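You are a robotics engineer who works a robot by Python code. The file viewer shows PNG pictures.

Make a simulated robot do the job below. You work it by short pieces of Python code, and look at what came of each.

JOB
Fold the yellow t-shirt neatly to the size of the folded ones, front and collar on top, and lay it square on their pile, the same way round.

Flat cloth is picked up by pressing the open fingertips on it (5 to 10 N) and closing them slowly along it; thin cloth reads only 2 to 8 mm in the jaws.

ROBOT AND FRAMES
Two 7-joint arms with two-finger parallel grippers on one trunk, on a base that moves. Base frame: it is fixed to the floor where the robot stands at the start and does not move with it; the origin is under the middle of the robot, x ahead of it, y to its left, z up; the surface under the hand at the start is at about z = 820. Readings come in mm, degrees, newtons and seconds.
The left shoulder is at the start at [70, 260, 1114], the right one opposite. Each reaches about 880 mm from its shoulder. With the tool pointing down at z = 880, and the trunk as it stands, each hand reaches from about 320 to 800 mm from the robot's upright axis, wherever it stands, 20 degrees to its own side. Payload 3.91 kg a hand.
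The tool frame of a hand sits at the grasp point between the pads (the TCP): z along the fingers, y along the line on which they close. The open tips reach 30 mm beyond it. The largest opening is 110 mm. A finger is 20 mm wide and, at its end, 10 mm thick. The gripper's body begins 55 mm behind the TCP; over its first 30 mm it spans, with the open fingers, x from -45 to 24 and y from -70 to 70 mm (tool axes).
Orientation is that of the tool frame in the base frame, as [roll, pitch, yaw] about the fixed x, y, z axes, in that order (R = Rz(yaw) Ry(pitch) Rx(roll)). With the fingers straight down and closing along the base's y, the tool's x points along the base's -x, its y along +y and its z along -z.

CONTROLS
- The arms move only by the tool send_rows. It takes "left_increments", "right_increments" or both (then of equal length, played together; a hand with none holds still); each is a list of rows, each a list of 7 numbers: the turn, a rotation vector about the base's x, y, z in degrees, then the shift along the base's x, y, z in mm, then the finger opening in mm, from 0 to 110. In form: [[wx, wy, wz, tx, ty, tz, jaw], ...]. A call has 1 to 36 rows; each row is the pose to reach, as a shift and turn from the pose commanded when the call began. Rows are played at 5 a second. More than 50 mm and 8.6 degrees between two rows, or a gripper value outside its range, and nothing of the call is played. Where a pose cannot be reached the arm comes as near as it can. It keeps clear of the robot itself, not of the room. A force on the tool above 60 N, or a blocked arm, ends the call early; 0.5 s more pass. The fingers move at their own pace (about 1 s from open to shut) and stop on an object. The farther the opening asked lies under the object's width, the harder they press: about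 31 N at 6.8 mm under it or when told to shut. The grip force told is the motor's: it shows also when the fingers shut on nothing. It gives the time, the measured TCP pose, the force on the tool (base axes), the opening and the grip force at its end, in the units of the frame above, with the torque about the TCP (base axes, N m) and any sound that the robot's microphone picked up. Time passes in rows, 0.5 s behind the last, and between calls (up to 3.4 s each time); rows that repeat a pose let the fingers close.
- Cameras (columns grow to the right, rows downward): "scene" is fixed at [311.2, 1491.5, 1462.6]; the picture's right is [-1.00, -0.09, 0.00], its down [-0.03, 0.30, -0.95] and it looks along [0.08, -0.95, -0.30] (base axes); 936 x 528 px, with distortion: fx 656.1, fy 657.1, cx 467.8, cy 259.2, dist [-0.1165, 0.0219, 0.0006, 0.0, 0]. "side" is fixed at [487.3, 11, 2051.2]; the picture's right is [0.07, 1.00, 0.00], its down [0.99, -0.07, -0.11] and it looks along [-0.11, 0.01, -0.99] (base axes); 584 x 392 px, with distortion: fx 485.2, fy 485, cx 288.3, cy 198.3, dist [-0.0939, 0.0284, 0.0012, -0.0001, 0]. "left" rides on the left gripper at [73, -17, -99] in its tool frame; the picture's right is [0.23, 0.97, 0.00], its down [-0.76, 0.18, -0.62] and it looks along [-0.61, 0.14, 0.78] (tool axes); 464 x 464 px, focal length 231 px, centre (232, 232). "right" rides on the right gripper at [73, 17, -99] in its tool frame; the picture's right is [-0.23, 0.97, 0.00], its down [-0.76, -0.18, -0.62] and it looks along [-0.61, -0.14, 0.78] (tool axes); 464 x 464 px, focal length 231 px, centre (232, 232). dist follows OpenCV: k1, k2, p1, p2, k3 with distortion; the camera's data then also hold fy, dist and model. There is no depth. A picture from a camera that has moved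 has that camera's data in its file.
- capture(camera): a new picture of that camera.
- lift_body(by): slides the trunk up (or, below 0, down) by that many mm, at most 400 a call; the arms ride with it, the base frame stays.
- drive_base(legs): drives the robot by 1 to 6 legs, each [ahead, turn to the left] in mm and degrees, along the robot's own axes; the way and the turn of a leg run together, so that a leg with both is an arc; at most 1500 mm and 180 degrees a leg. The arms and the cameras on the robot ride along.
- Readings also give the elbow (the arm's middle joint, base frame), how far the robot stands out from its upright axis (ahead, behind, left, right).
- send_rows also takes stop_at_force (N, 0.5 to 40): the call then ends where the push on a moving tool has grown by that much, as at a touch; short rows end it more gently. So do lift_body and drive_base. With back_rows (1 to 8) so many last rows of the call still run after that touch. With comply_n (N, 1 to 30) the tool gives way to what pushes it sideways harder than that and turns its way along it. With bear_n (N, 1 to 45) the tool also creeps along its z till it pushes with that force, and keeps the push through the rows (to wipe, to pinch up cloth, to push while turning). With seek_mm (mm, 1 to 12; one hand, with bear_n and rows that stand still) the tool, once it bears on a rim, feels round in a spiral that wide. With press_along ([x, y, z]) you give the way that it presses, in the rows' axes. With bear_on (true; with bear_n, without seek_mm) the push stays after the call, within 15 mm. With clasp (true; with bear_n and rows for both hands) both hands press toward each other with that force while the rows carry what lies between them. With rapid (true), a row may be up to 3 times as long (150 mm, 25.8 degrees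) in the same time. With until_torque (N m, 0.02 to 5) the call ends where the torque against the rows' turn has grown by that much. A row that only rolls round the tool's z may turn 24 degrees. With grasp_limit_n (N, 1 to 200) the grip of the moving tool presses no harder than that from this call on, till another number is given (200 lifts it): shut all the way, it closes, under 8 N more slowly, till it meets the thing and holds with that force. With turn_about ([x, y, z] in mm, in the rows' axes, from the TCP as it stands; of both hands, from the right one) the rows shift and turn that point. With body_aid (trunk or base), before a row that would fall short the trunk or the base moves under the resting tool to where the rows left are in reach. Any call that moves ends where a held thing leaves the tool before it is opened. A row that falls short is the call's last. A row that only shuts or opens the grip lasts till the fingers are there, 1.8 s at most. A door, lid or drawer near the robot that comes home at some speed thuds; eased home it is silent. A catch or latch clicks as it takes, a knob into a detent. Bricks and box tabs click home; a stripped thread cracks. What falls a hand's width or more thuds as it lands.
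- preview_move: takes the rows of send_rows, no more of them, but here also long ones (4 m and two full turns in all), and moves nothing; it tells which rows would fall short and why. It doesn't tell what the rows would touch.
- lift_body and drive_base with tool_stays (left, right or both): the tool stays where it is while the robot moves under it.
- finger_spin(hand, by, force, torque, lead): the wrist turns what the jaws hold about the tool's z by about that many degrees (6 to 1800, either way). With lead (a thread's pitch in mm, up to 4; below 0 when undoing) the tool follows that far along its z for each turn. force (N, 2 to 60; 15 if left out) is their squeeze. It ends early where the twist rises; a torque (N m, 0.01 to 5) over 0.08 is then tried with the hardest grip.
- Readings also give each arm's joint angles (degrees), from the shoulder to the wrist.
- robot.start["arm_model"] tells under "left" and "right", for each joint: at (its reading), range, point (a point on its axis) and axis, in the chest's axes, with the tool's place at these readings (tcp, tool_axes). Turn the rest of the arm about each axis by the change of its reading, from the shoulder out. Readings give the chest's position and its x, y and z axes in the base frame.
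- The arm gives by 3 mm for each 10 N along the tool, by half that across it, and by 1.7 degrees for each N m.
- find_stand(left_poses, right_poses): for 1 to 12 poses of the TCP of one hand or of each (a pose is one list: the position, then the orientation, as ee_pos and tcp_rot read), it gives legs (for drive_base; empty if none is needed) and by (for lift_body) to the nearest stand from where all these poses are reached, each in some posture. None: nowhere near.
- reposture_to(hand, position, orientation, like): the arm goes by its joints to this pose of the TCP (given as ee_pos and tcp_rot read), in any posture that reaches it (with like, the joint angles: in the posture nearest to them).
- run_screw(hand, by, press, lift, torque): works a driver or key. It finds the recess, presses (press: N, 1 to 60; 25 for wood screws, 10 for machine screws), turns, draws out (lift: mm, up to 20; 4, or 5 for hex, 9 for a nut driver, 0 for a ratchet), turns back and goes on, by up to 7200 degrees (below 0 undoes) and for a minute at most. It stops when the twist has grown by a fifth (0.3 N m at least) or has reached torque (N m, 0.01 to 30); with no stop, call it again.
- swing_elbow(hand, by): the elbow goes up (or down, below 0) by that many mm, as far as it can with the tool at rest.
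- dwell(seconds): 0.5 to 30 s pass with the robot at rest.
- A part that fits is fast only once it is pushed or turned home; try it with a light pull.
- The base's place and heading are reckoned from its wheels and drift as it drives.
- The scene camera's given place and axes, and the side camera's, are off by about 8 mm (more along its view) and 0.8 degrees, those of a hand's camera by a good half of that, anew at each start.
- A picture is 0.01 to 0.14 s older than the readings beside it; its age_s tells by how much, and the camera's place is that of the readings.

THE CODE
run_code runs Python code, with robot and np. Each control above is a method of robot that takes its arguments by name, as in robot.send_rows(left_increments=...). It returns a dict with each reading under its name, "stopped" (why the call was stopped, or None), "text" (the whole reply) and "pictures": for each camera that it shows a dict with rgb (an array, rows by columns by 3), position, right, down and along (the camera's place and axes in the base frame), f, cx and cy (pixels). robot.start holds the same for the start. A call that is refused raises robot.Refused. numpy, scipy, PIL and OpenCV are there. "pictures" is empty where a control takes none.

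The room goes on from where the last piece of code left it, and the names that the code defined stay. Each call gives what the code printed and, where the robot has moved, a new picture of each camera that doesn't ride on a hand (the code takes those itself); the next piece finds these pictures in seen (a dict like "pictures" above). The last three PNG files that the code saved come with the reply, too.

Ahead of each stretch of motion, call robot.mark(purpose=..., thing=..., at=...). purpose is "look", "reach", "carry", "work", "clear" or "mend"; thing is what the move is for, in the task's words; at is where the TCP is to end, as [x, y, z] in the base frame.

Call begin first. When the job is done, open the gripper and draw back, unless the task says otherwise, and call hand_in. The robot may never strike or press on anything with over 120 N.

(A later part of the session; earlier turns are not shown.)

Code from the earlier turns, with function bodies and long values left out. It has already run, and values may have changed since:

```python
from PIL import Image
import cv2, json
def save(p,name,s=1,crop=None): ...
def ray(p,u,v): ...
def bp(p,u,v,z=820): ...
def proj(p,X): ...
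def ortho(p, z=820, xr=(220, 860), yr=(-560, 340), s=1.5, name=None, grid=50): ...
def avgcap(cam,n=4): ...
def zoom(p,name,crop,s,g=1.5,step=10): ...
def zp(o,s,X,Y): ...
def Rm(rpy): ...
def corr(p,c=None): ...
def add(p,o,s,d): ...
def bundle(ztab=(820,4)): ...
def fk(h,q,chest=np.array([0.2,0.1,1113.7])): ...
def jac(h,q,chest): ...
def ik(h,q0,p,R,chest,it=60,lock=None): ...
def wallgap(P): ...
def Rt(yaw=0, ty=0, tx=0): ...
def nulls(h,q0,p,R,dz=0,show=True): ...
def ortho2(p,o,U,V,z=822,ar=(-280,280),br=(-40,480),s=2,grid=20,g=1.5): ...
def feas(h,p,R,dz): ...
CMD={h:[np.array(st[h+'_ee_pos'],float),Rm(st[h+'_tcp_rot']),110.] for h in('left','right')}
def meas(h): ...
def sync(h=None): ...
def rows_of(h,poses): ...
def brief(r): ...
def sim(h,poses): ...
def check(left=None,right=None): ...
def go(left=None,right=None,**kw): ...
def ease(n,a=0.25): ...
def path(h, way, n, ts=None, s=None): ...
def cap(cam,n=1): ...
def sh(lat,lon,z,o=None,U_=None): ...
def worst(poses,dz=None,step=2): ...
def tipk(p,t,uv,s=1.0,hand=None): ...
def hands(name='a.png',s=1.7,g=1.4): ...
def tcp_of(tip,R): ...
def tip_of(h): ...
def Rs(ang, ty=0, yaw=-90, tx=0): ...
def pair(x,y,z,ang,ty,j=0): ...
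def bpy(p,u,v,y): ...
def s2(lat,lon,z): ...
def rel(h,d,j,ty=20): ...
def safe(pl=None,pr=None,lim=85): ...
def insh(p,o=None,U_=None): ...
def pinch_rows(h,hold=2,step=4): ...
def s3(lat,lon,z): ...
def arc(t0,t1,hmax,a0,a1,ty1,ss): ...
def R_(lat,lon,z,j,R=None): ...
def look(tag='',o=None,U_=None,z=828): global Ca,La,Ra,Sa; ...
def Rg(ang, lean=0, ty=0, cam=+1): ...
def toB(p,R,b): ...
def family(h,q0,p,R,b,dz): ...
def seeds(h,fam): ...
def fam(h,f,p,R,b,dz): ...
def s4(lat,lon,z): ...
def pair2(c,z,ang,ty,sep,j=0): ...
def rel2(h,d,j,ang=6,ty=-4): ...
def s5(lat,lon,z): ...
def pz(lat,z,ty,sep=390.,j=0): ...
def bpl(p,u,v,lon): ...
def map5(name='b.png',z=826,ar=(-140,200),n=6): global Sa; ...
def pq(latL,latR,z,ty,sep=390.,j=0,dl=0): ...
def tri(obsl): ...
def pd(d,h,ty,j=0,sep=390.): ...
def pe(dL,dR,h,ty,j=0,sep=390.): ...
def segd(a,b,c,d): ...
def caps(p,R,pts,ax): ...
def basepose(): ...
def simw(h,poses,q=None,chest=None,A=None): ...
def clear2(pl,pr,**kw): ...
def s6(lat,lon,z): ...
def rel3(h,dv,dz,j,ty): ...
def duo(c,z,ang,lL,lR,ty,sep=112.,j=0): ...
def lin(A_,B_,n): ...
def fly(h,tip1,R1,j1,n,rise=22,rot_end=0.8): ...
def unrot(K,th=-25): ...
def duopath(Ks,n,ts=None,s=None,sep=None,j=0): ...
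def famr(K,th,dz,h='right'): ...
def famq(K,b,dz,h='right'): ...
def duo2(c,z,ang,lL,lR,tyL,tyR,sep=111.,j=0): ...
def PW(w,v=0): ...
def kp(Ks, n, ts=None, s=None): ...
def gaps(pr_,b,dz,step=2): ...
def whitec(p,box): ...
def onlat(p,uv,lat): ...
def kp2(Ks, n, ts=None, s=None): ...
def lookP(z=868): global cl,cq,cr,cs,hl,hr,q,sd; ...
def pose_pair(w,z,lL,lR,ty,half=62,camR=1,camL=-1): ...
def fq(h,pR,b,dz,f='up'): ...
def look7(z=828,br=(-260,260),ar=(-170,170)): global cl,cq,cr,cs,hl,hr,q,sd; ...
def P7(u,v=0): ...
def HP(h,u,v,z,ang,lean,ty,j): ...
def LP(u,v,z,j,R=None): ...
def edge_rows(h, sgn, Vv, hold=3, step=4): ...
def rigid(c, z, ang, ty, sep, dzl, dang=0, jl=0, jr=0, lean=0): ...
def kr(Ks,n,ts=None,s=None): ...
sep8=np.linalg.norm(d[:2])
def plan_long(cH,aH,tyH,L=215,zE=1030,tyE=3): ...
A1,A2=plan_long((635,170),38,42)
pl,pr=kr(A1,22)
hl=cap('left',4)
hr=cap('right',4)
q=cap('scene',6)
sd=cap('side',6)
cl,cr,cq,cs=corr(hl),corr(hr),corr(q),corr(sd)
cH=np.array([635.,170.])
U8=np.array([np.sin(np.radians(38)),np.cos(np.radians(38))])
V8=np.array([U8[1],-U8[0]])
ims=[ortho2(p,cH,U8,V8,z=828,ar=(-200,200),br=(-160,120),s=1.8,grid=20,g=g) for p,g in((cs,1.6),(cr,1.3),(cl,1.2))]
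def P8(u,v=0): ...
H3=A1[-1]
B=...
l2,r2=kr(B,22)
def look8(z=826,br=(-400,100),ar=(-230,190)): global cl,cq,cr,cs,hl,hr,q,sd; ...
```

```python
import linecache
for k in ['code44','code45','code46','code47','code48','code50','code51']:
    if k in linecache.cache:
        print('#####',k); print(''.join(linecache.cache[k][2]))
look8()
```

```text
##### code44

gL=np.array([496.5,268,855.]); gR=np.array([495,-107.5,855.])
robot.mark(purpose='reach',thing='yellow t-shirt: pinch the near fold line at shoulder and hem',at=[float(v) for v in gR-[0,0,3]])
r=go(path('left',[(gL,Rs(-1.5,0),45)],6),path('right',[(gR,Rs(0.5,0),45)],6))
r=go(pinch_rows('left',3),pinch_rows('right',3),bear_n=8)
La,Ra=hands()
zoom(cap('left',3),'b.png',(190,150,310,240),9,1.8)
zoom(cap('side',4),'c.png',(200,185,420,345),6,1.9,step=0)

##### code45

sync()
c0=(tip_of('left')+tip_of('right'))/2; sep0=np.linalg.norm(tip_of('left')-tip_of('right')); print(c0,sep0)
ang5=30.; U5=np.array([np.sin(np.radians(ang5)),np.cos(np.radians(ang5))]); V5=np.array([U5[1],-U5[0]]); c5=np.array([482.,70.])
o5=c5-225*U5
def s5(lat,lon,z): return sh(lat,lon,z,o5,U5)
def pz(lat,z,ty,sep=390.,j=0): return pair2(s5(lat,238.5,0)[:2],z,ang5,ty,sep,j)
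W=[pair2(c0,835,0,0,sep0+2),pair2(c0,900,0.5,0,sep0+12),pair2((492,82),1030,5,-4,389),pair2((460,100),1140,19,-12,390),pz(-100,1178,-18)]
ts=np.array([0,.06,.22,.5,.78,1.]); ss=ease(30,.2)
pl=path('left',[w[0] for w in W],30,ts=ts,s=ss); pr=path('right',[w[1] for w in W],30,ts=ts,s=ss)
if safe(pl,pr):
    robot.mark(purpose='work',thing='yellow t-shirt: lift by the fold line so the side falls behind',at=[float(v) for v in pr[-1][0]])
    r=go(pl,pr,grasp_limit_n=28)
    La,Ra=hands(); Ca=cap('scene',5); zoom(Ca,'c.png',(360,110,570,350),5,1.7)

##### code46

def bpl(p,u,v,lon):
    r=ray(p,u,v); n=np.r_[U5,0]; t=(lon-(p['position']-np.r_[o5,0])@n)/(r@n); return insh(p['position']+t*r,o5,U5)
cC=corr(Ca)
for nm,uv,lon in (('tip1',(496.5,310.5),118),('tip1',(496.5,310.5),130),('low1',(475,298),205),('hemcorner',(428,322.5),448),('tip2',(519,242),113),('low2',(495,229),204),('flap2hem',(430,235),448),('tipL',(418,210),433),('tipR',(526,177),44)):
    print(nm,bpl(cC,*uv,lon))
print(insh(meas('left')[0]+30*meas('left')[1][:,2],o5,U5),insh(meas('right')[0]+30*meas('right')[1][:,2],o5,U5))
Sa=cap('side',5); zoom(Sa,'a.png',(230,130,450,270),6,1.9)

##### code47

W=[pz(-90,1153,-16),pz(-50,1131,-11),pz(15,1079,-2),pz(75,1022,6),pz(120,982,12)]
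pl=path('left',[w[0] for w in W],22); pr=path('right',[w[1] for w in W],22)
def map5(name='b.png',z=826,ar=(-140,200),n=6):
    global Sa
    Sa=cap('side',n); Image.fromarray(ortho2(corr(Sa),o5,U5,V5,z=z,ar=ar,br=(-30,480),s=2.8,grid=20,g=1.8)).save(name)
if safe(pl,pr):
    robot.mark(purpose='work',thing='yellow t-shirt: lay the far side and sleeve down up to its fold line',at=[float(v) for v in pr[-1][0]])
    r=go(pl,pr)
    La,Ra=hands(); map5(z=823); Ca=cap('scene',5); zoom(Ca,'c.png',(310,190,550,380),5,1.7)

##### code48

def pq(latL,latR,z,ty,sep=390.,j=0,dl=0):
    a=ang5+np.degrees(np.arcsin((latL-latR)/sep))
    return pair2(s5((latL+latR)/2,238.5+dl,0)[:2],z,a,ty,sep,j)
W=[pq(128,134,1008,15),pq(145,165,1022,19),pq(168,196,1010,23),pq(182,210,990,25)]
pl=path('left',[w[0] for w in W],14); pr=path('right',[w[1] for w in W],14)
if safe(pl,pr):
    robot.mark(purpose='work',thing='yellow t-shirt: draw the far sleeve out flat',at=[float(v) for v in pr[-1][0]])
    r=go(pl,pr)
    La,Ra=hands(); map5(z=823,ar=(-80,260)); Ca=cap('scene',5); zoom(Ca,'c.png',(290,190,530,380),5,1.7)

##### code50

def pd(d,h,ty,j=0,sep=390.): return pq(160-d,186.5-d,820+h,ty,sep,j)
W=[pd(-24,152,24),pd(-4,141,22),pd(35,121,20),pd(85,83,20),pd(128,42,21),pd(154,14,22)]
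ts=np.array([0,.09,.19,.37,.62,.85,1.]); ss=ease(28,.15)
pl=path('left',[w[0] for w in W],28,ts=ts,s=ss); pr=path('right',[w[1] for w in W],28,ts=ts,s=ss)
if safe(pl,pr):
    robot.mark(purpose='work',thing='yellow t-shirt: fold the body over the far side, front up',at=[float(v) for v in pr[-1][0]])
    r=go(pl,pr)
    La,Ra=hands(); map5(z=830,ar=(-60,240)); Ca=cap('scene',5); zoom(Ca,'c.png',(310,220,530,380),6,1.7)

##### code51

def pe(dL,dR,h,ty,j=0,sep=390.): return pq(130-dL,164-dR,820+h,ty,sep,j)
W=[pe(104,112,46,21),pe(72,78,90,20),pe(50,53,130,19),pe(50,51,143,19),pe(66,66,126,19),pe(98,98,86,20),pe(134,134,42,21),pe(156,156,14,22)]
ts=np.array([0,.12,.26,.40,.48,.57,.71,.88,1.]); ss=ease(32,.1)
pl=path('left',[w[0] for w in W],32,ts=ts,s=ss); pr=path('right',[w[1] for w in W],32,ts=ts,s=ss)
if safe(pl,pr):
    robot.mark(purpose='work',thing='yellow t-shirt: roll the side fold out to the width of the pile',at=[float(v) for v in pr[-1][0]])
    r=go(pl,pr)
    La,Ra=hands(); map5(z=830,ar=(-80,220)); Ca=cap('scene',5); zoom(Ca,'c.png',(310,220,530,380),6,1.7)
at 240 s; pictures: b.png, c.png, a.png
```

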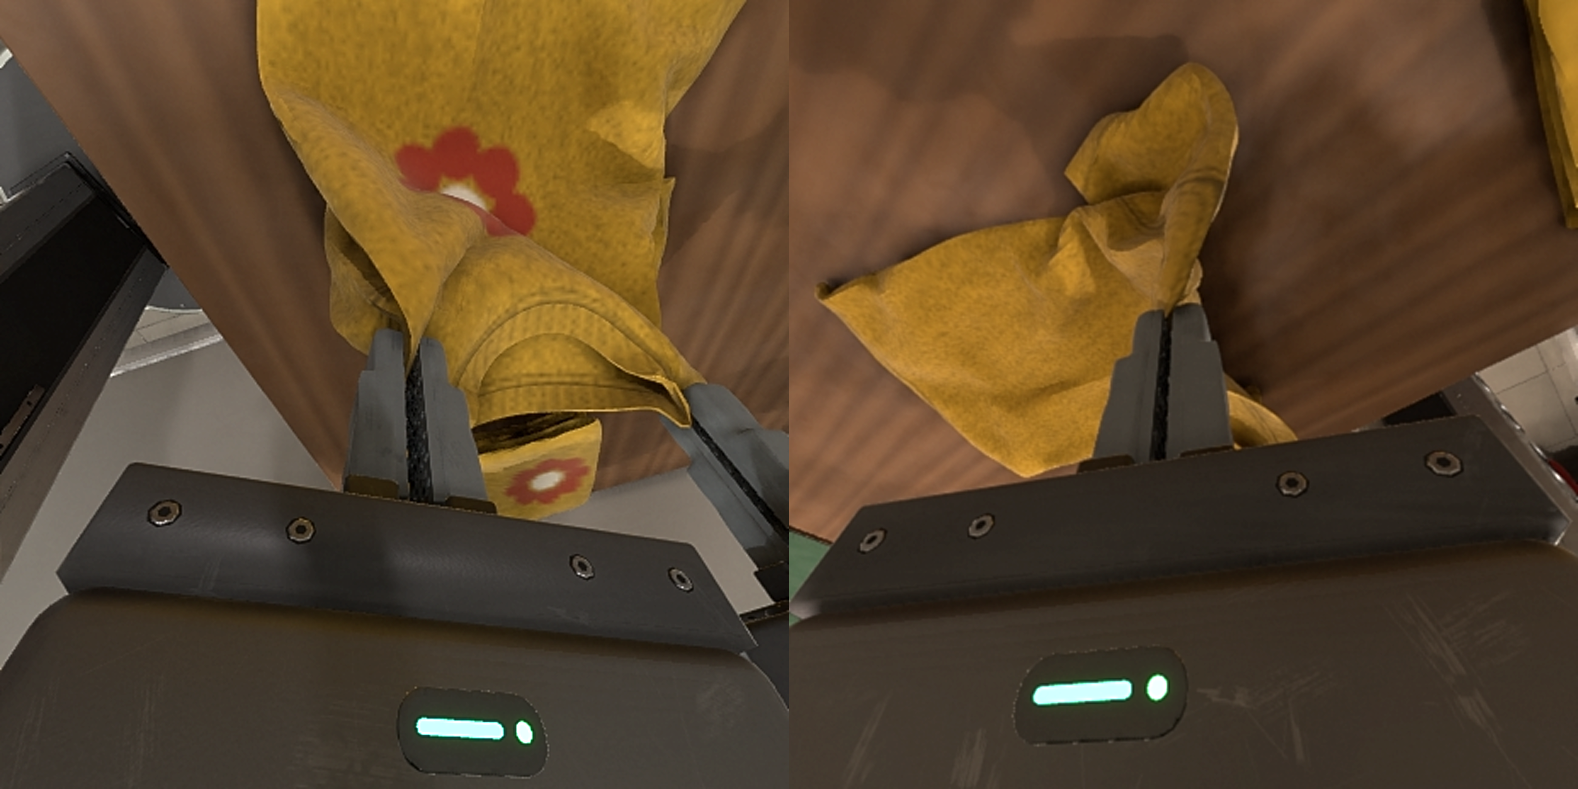

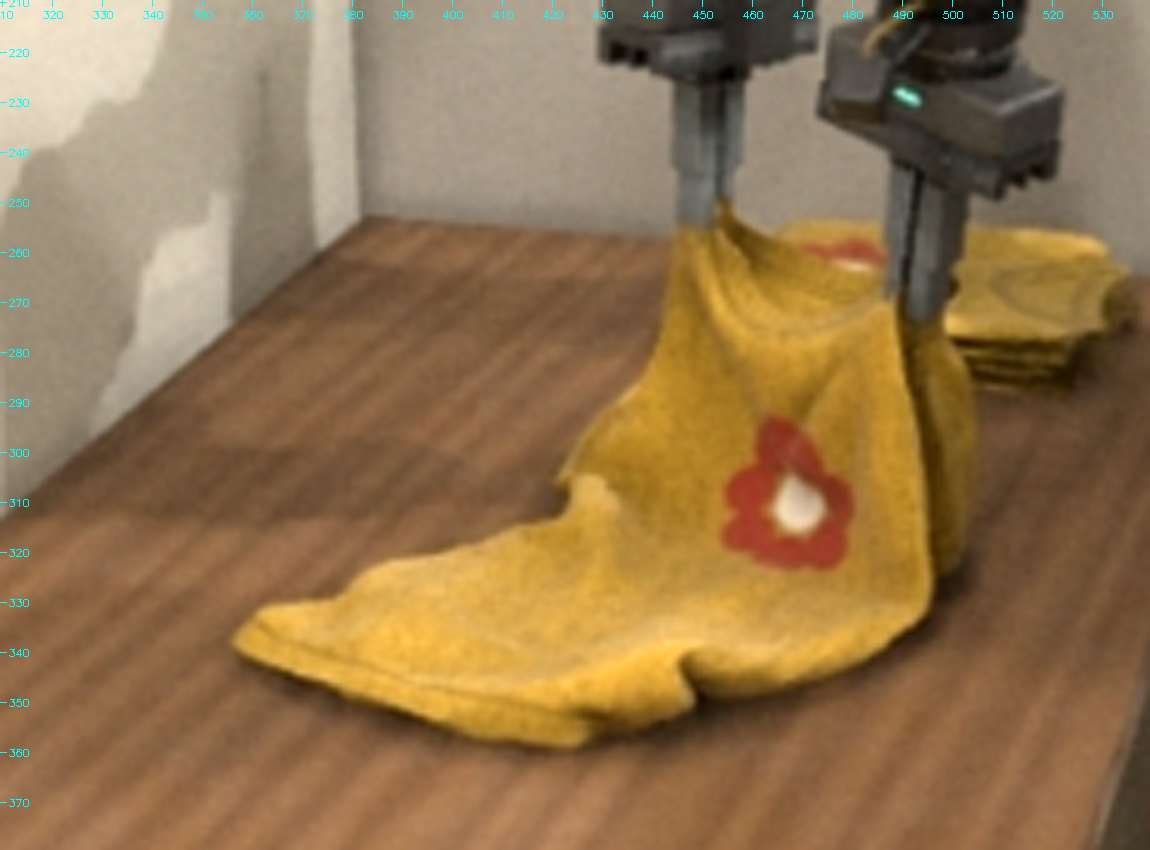

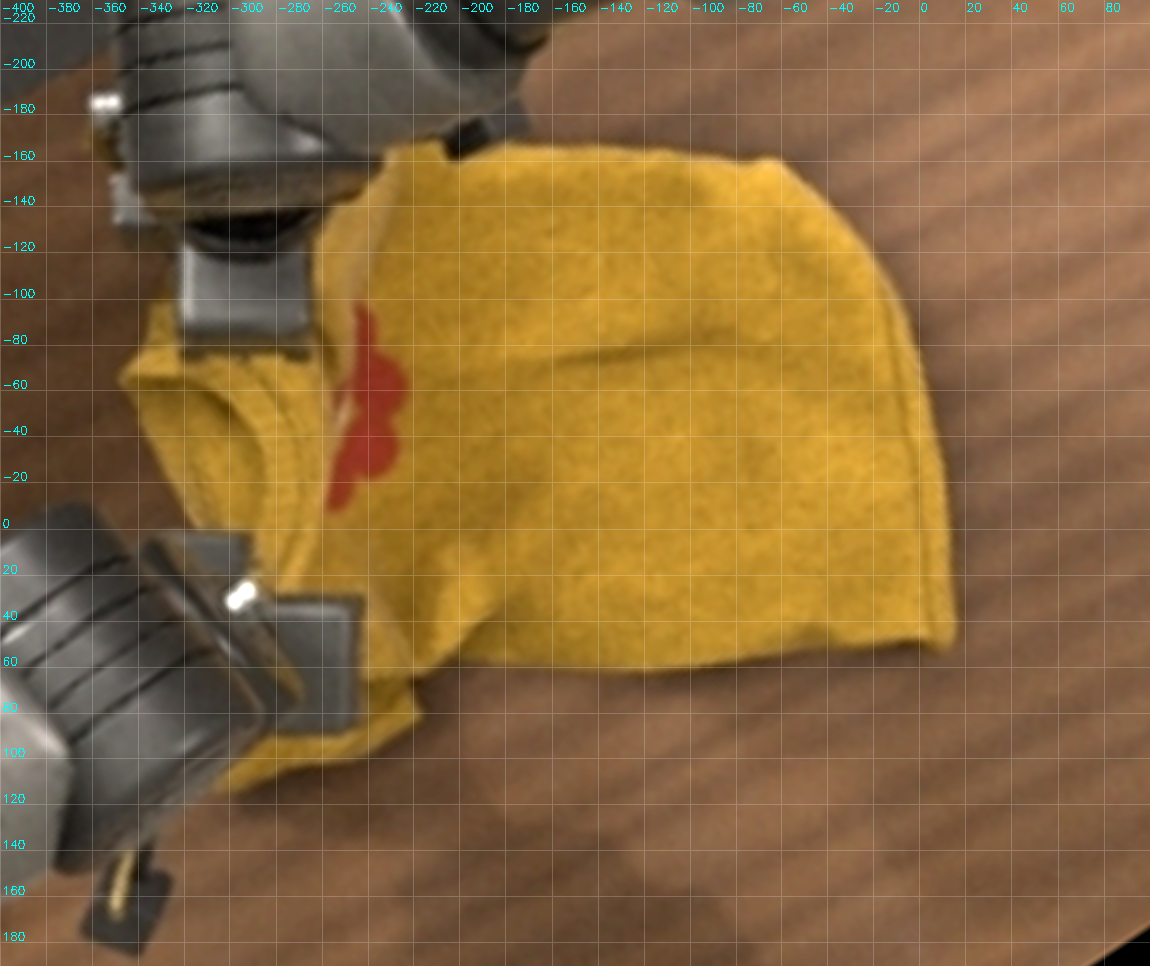

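```python
q=cap('scene',16); hr=cap('right',12); sd=cap('side',16); hl=cap('left',8)
cq,cr,cs,cl=corr(q),corr(hr),corr(sd),corr(hl)
zoom(q,'c.png',(345,305,455,370),12,1.8)
zoom(hr,'b.png',(5,110,175,290),7,2.0)
im=ortho2(cs,cH,U8,V8,z=826,ar=(-190,100),br=(-280,40),s=3.5,g=1.0,grid=0).astype(float)
g=im[...,0]+im[...,1]; g=cv2.GaussianBlur(g,(0,0),5); m=np.median(g[300:700,300:800])
Image.fromarray(np.clip((g-m)*6+128,0,255).astype(np.uint8)).save('a.png')
print(tri([(cq,(468.5,310.5)),(cl,(270,116))]))
print(insh(tri([(cq,(468.5,310.5)),(cl,(270,116))])[0],cH,U8))
print(insh(tip_of('left'),cH,U8),insh(tip_of('right'),cH,U8))
```

```text
(array([433.75104174,   8.51801394, 845.05320895]), [2.7, 2.7])
[ -59.2 -251.2  845.1]
[-105.6 -285.   954. ] [  37.6 -285.   966. ]
at 240 s; pictures: c.png, b.png, a.png
```

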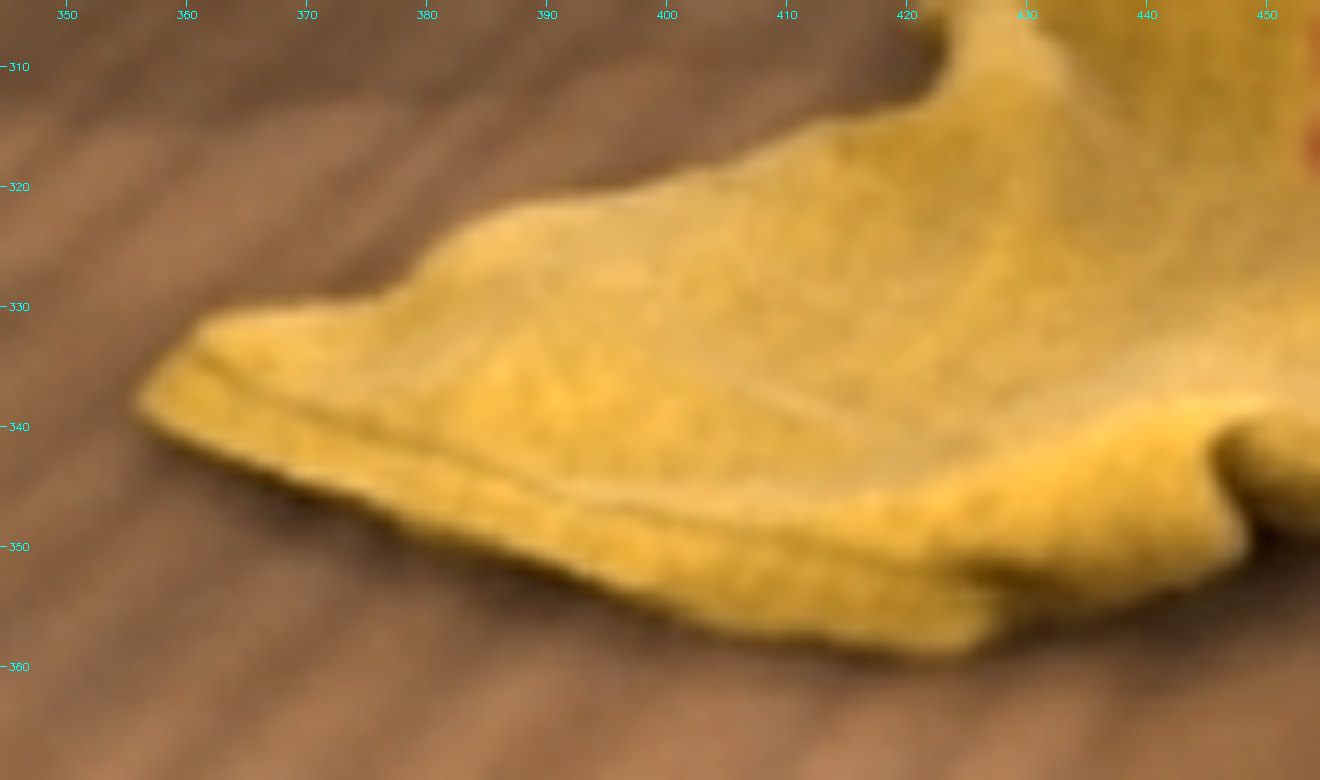

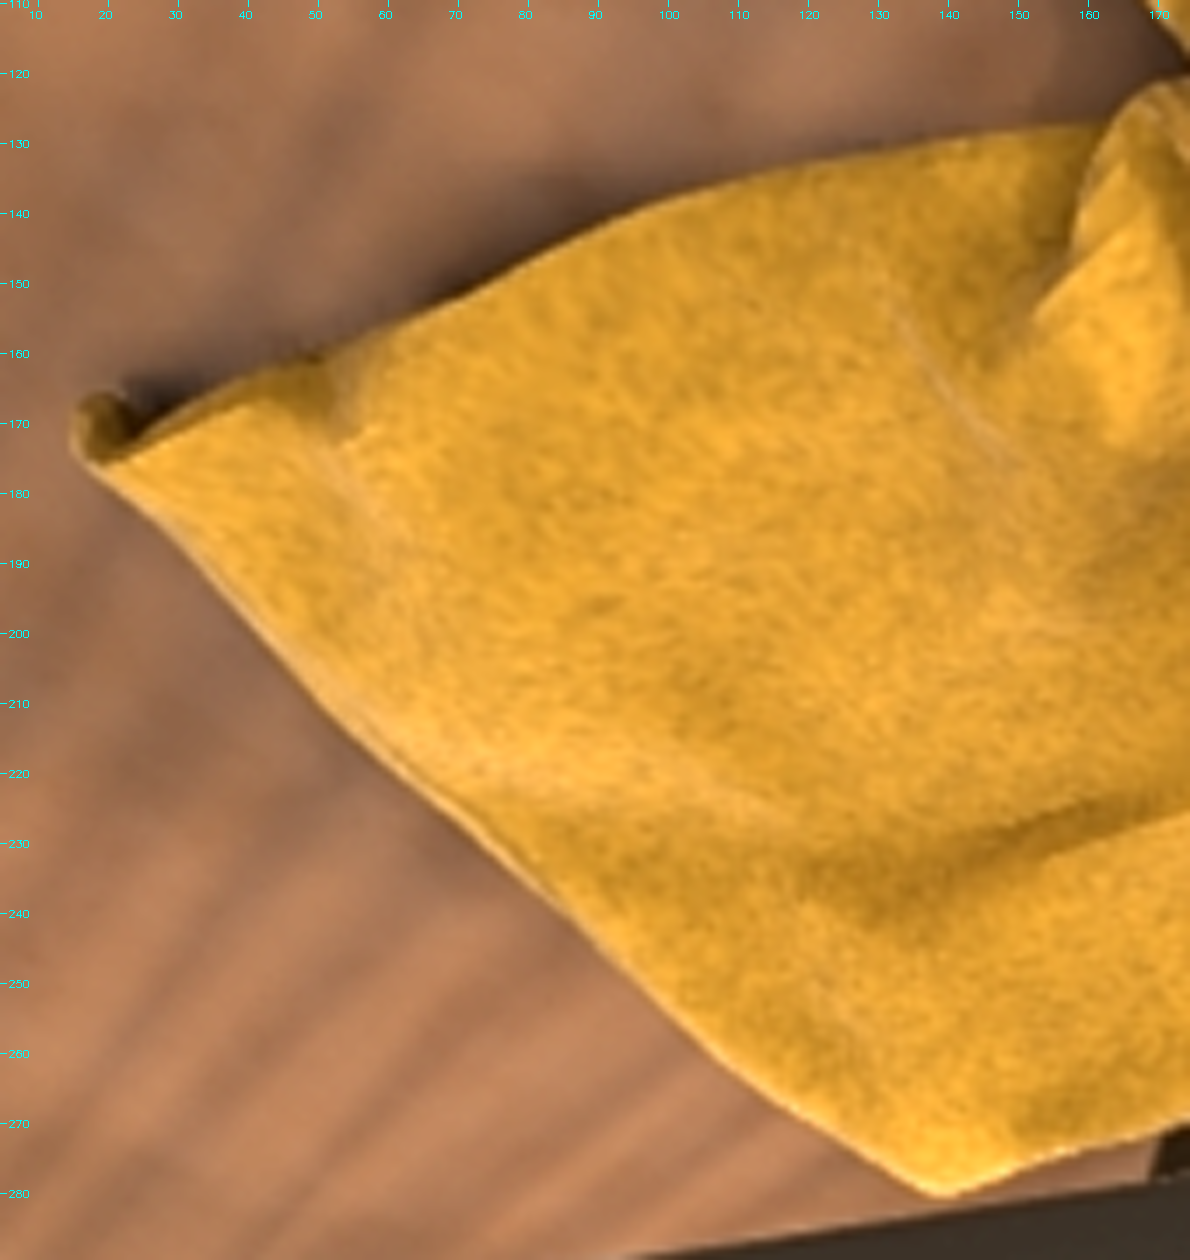

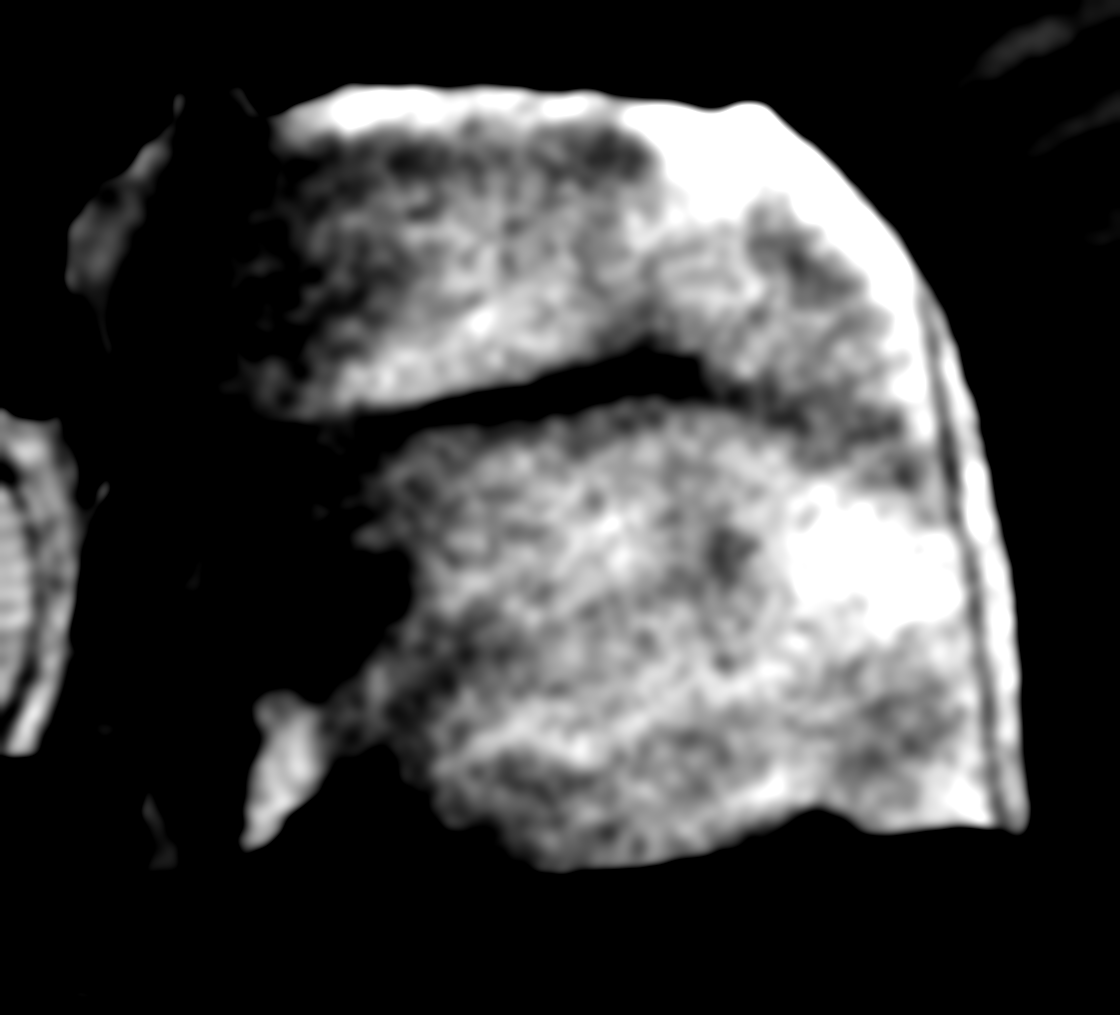

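```python
sync()
RL1=CMD['left'][1]; Rh=Rs(33,0)
T8=lambda lat,u,z:np.r_[cH+u*U8+lat*V8,z]
W=[(tcp_of(T8(-106,-293,944),RL1),RL1,26),(tcp_of(T8(-108,-262,962),RL1),RL1,33),(tcp_of(T8(-82,-150,950),Rs(36)),Rs(36),33),(tcp_of(T8(-22,-35,900),Rh),Rh,33),(tcp_of(T8(-3,-5,868),Rh),Rh,33)]
ts=np.array([0,.2,.36,.6,.84,1.]); pl=path('left',W,20,ts=ts,s=np.arange(1,21)/20)
pr=[tuple(CMD['right'])]*20
clear2(pl,pr); check(pl,None)
```

```text
arm-arm (25, 9, 'body', 'body') wall (93, 19, 'elbow') ik 0 0 
 qL [  99.    6. -138.   68.  -48.   25.   34.] qR [ 106.   13. -112.  107.  -64.    8.   42.]
left rows 20 max step 32.5 deg 2.2 ik err 0.1 end q [  99.    6. -138.   68.  -48.   25.   34.] min gap elbow 693
every row is in reach
at 240 s; pictures: scene, side
```

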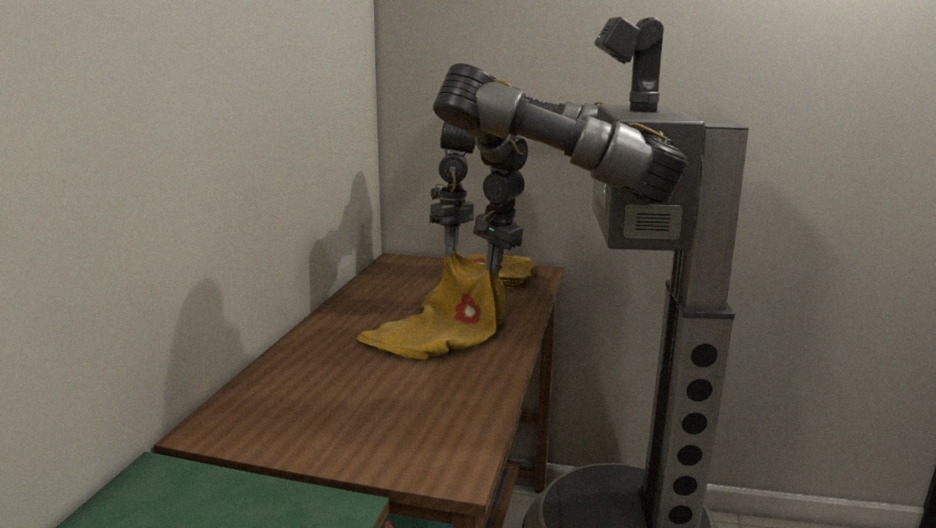

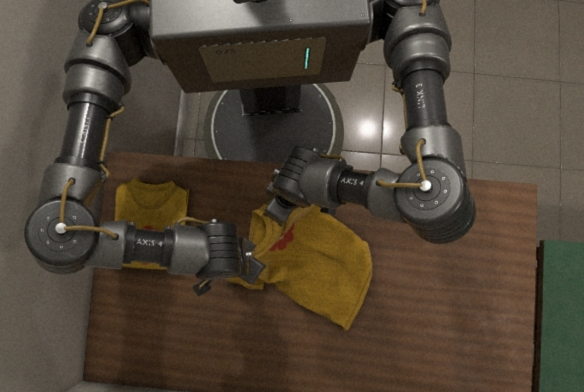

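```python
W[2]=(tcp_of(T8(-92,-150,950),Rs(36)),Rs(36),33)
pl=path('left',W,20,ts=ts,s=np.r_[np.arange(1,17)/19,0.89,0.94,0.98,1.0])
robot.mark(purpose='mend',thing='yellow t-shirt: let the near shoulder go, reach for the far fold line at the hem',at=[float(v) for v in pl[-1][0]])
r=go(pl,None)
look8()
hl=cap('left',10); cl=corr(hl); zoom(hl,'b.png',(60,20,420,290),4,1.7)
```

```text
t 243.9 stopped: None
  left [630.0, 168.0, 897.2] [-179.9, -0.1, 56.9] F [-0.9, -0.1, 0.0] open 32.5 g 0.0 q [  94.    8. -125.   64.  -60.   18.   26.] elb [448.0, 292.0, 1261.0]
  right [488.3, -80.4, 992.6] [-176.0, 1.2, -39.2] F [0.0, 0.2, -0.6] open 2.1 g 30.9 q [ 106.   13. -112.  107.  -64.    8.   42.] elb [435.0, -316.0, 1340.0]
  gap 163 chest [0.4, 0.3, 1249.4] out [690.0, 280.0, 370.0, 380.0]
   left joints allow a turn about the tool's z of : [210.0, -160.0]
at 244 s; pictures: scene, side, c.png, a.png, b.png
```

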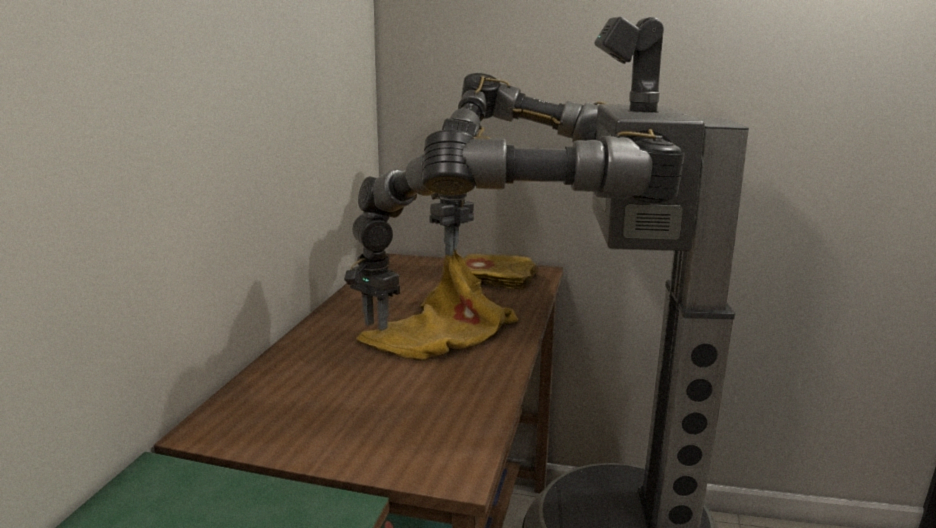

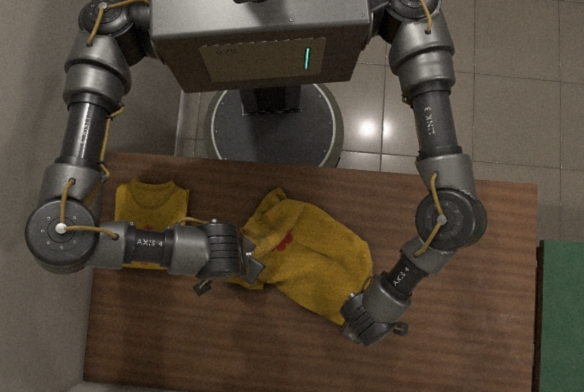

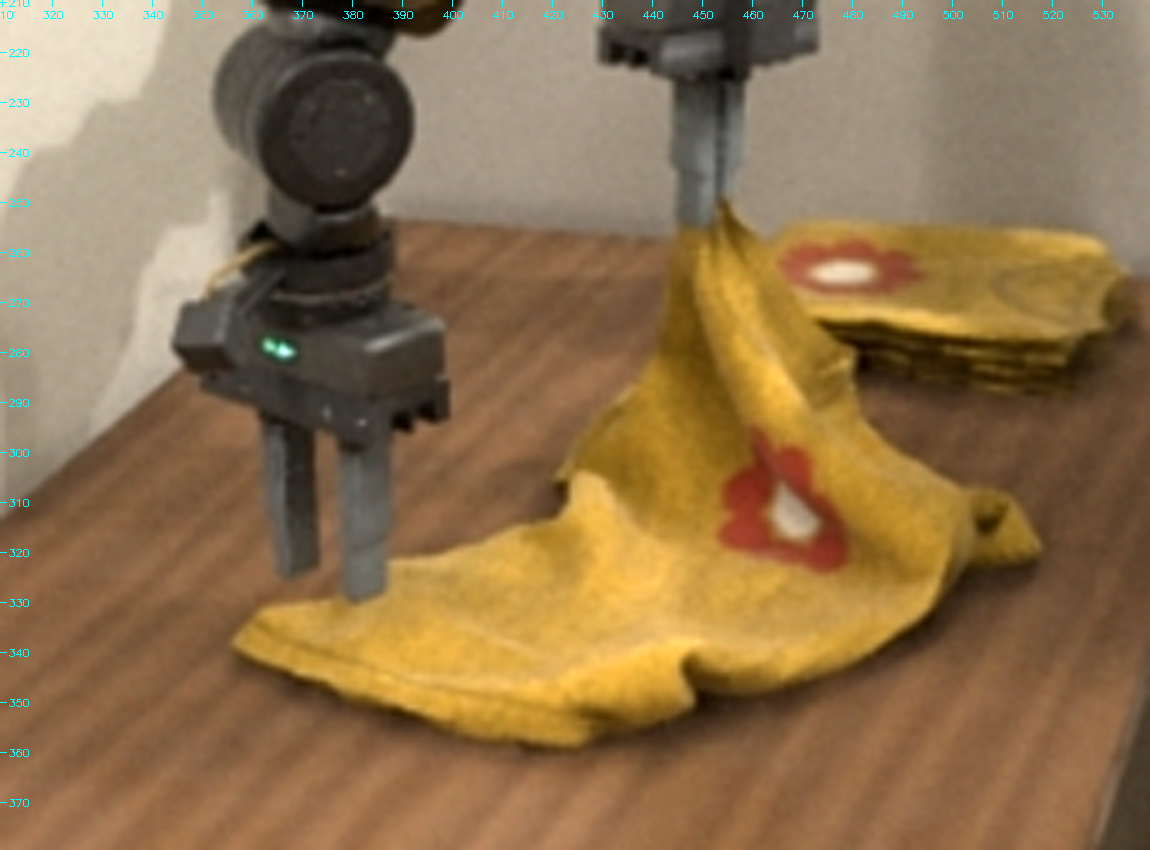

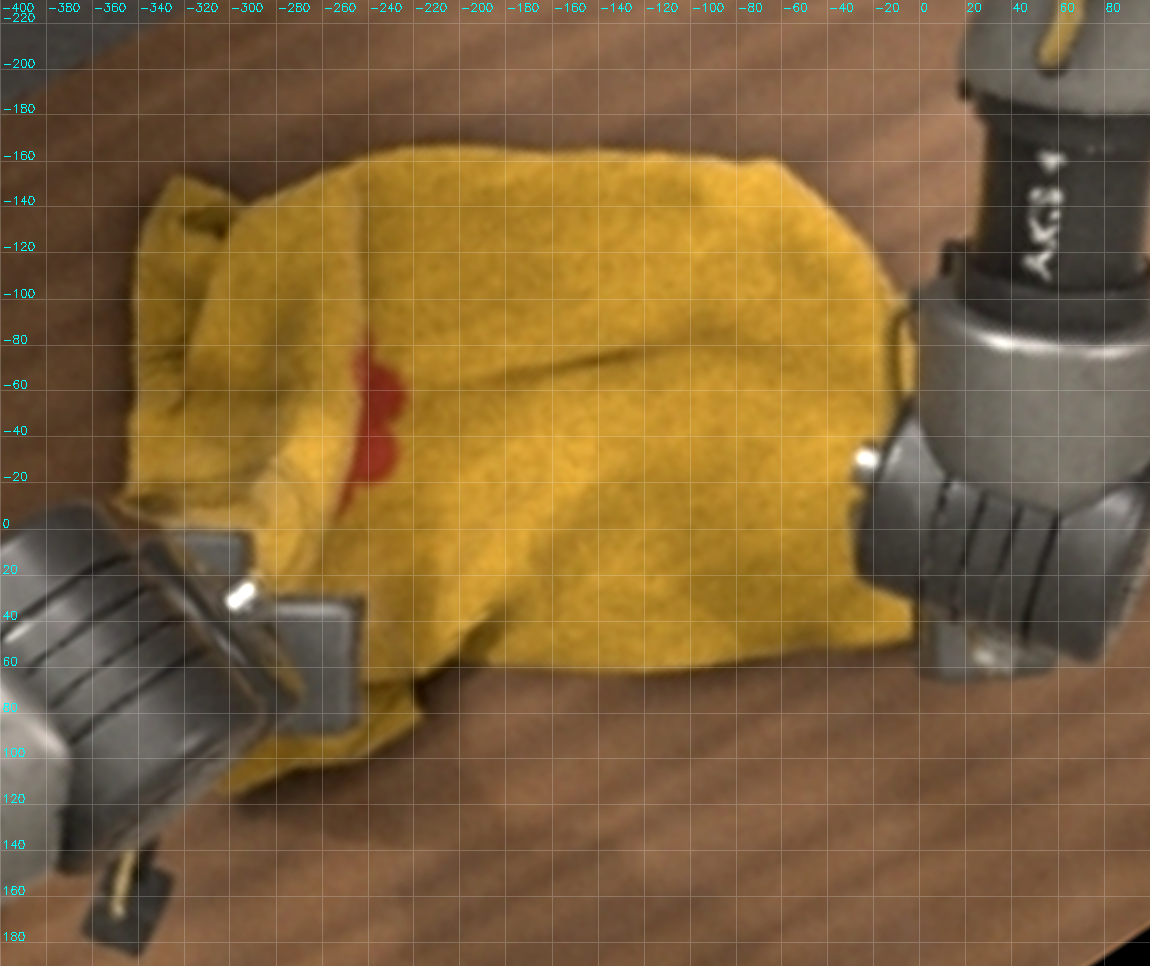

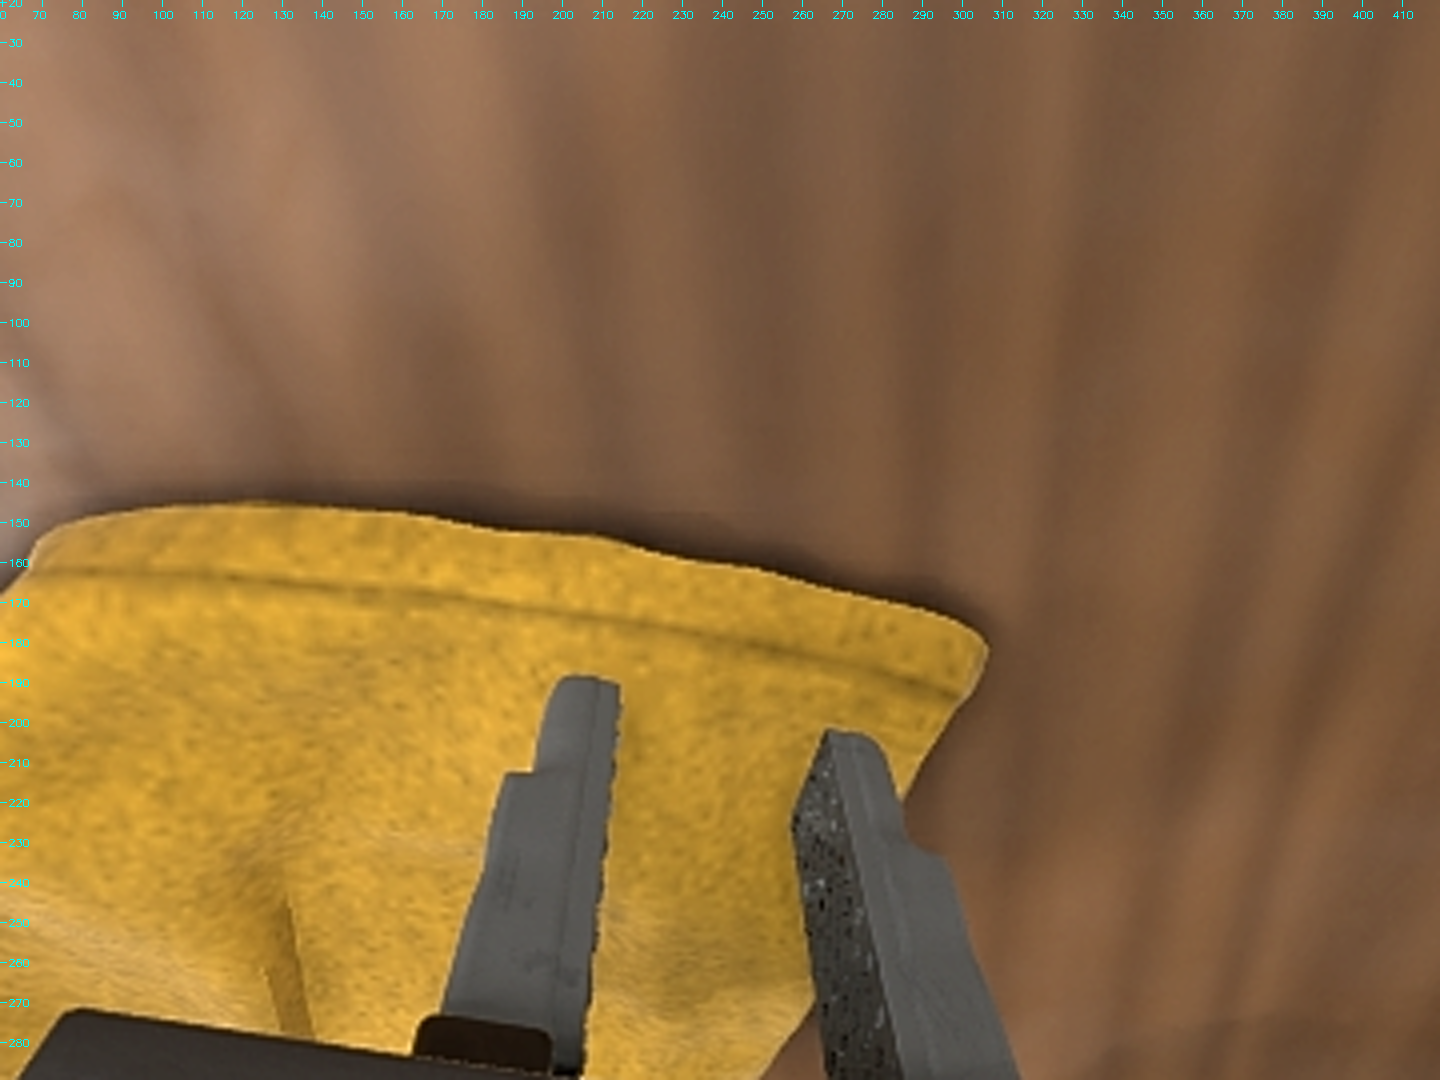

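```python
im=ortho2(cl,cH,U8,V8,z=826,ar=(-170,90),br=(-170,50),s=4.5,g=1.6,grid=20); Image.fromarray(im).save('a.png')
q=cap('scene',12); cq=corr(q)
# height of the hem edge: intersect left-camera rays with the scene outline
def hgt(uvL,curve,cam):
    best=None
    for z in np.arange(815,860,0.5):
        P_=bp(cl,*uvL,z); uv,_=proj(cam,P_[None]); uv=uv[0]
        d=abs(np.interp(uv[0],curve[:,0],curve[:,1])-uv[1])
        if best is None or d<best[0]: best=(d,insh(P_,cH,U8),np.round(uv,1))
    return best[1:]
curve=np.array([(356,338),(359,340.5),(366,343.5),(373,346),(379,349),(387,351.5),(394,354),(402,357),(412,358),(424,359)],float)
for uv in [(304,178),(290,171),(270,167),(250,161.5),(230,159),(210,154),(185,152),(160,147.5),(125,145),(90,147)]: print(uv,hgt(uv,curve,cq))
zoom(hl,'b.png',(0,100,464,464),3,1.7)
```

```text
(304, 178) (array([ 48.1,  12.6, 824. ]), array([356.9, 338.8]))
(290, 171) (array([ 34.9,  14.2, 823.5]), array([359.9, 340.9]))
(270, 167) (array([ 18.8,  12. , 822.5]), array([365.2, 343.1]))
(250, 161.5) (array([  2.1,  11.5, 823.5]), array([370. , 344.9]))
(230, 159) (array([-12.8,   7.6, 821. ]), array([375.6, 347.3]))
(210, 154) (array([-28.6,   6.3, 820.5]), array([380.6, 349.5]))
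(185, 152) (array([-47.2,   1.4, 819.5]), array([387.8, 351.8]))
(160, 147.5) (array([-65.9,  -1.2, 819.5]), array([394.2, 354. ]))
(125, 145) (array([-91.8,  -8.3, 818. ]), array([404.5, 357.3]))
(90, 147) (array([-115.8,  -16.7,  821. ]), array([414.9, 358.2]))
at 244 s; pictures: a.png, b.png
```

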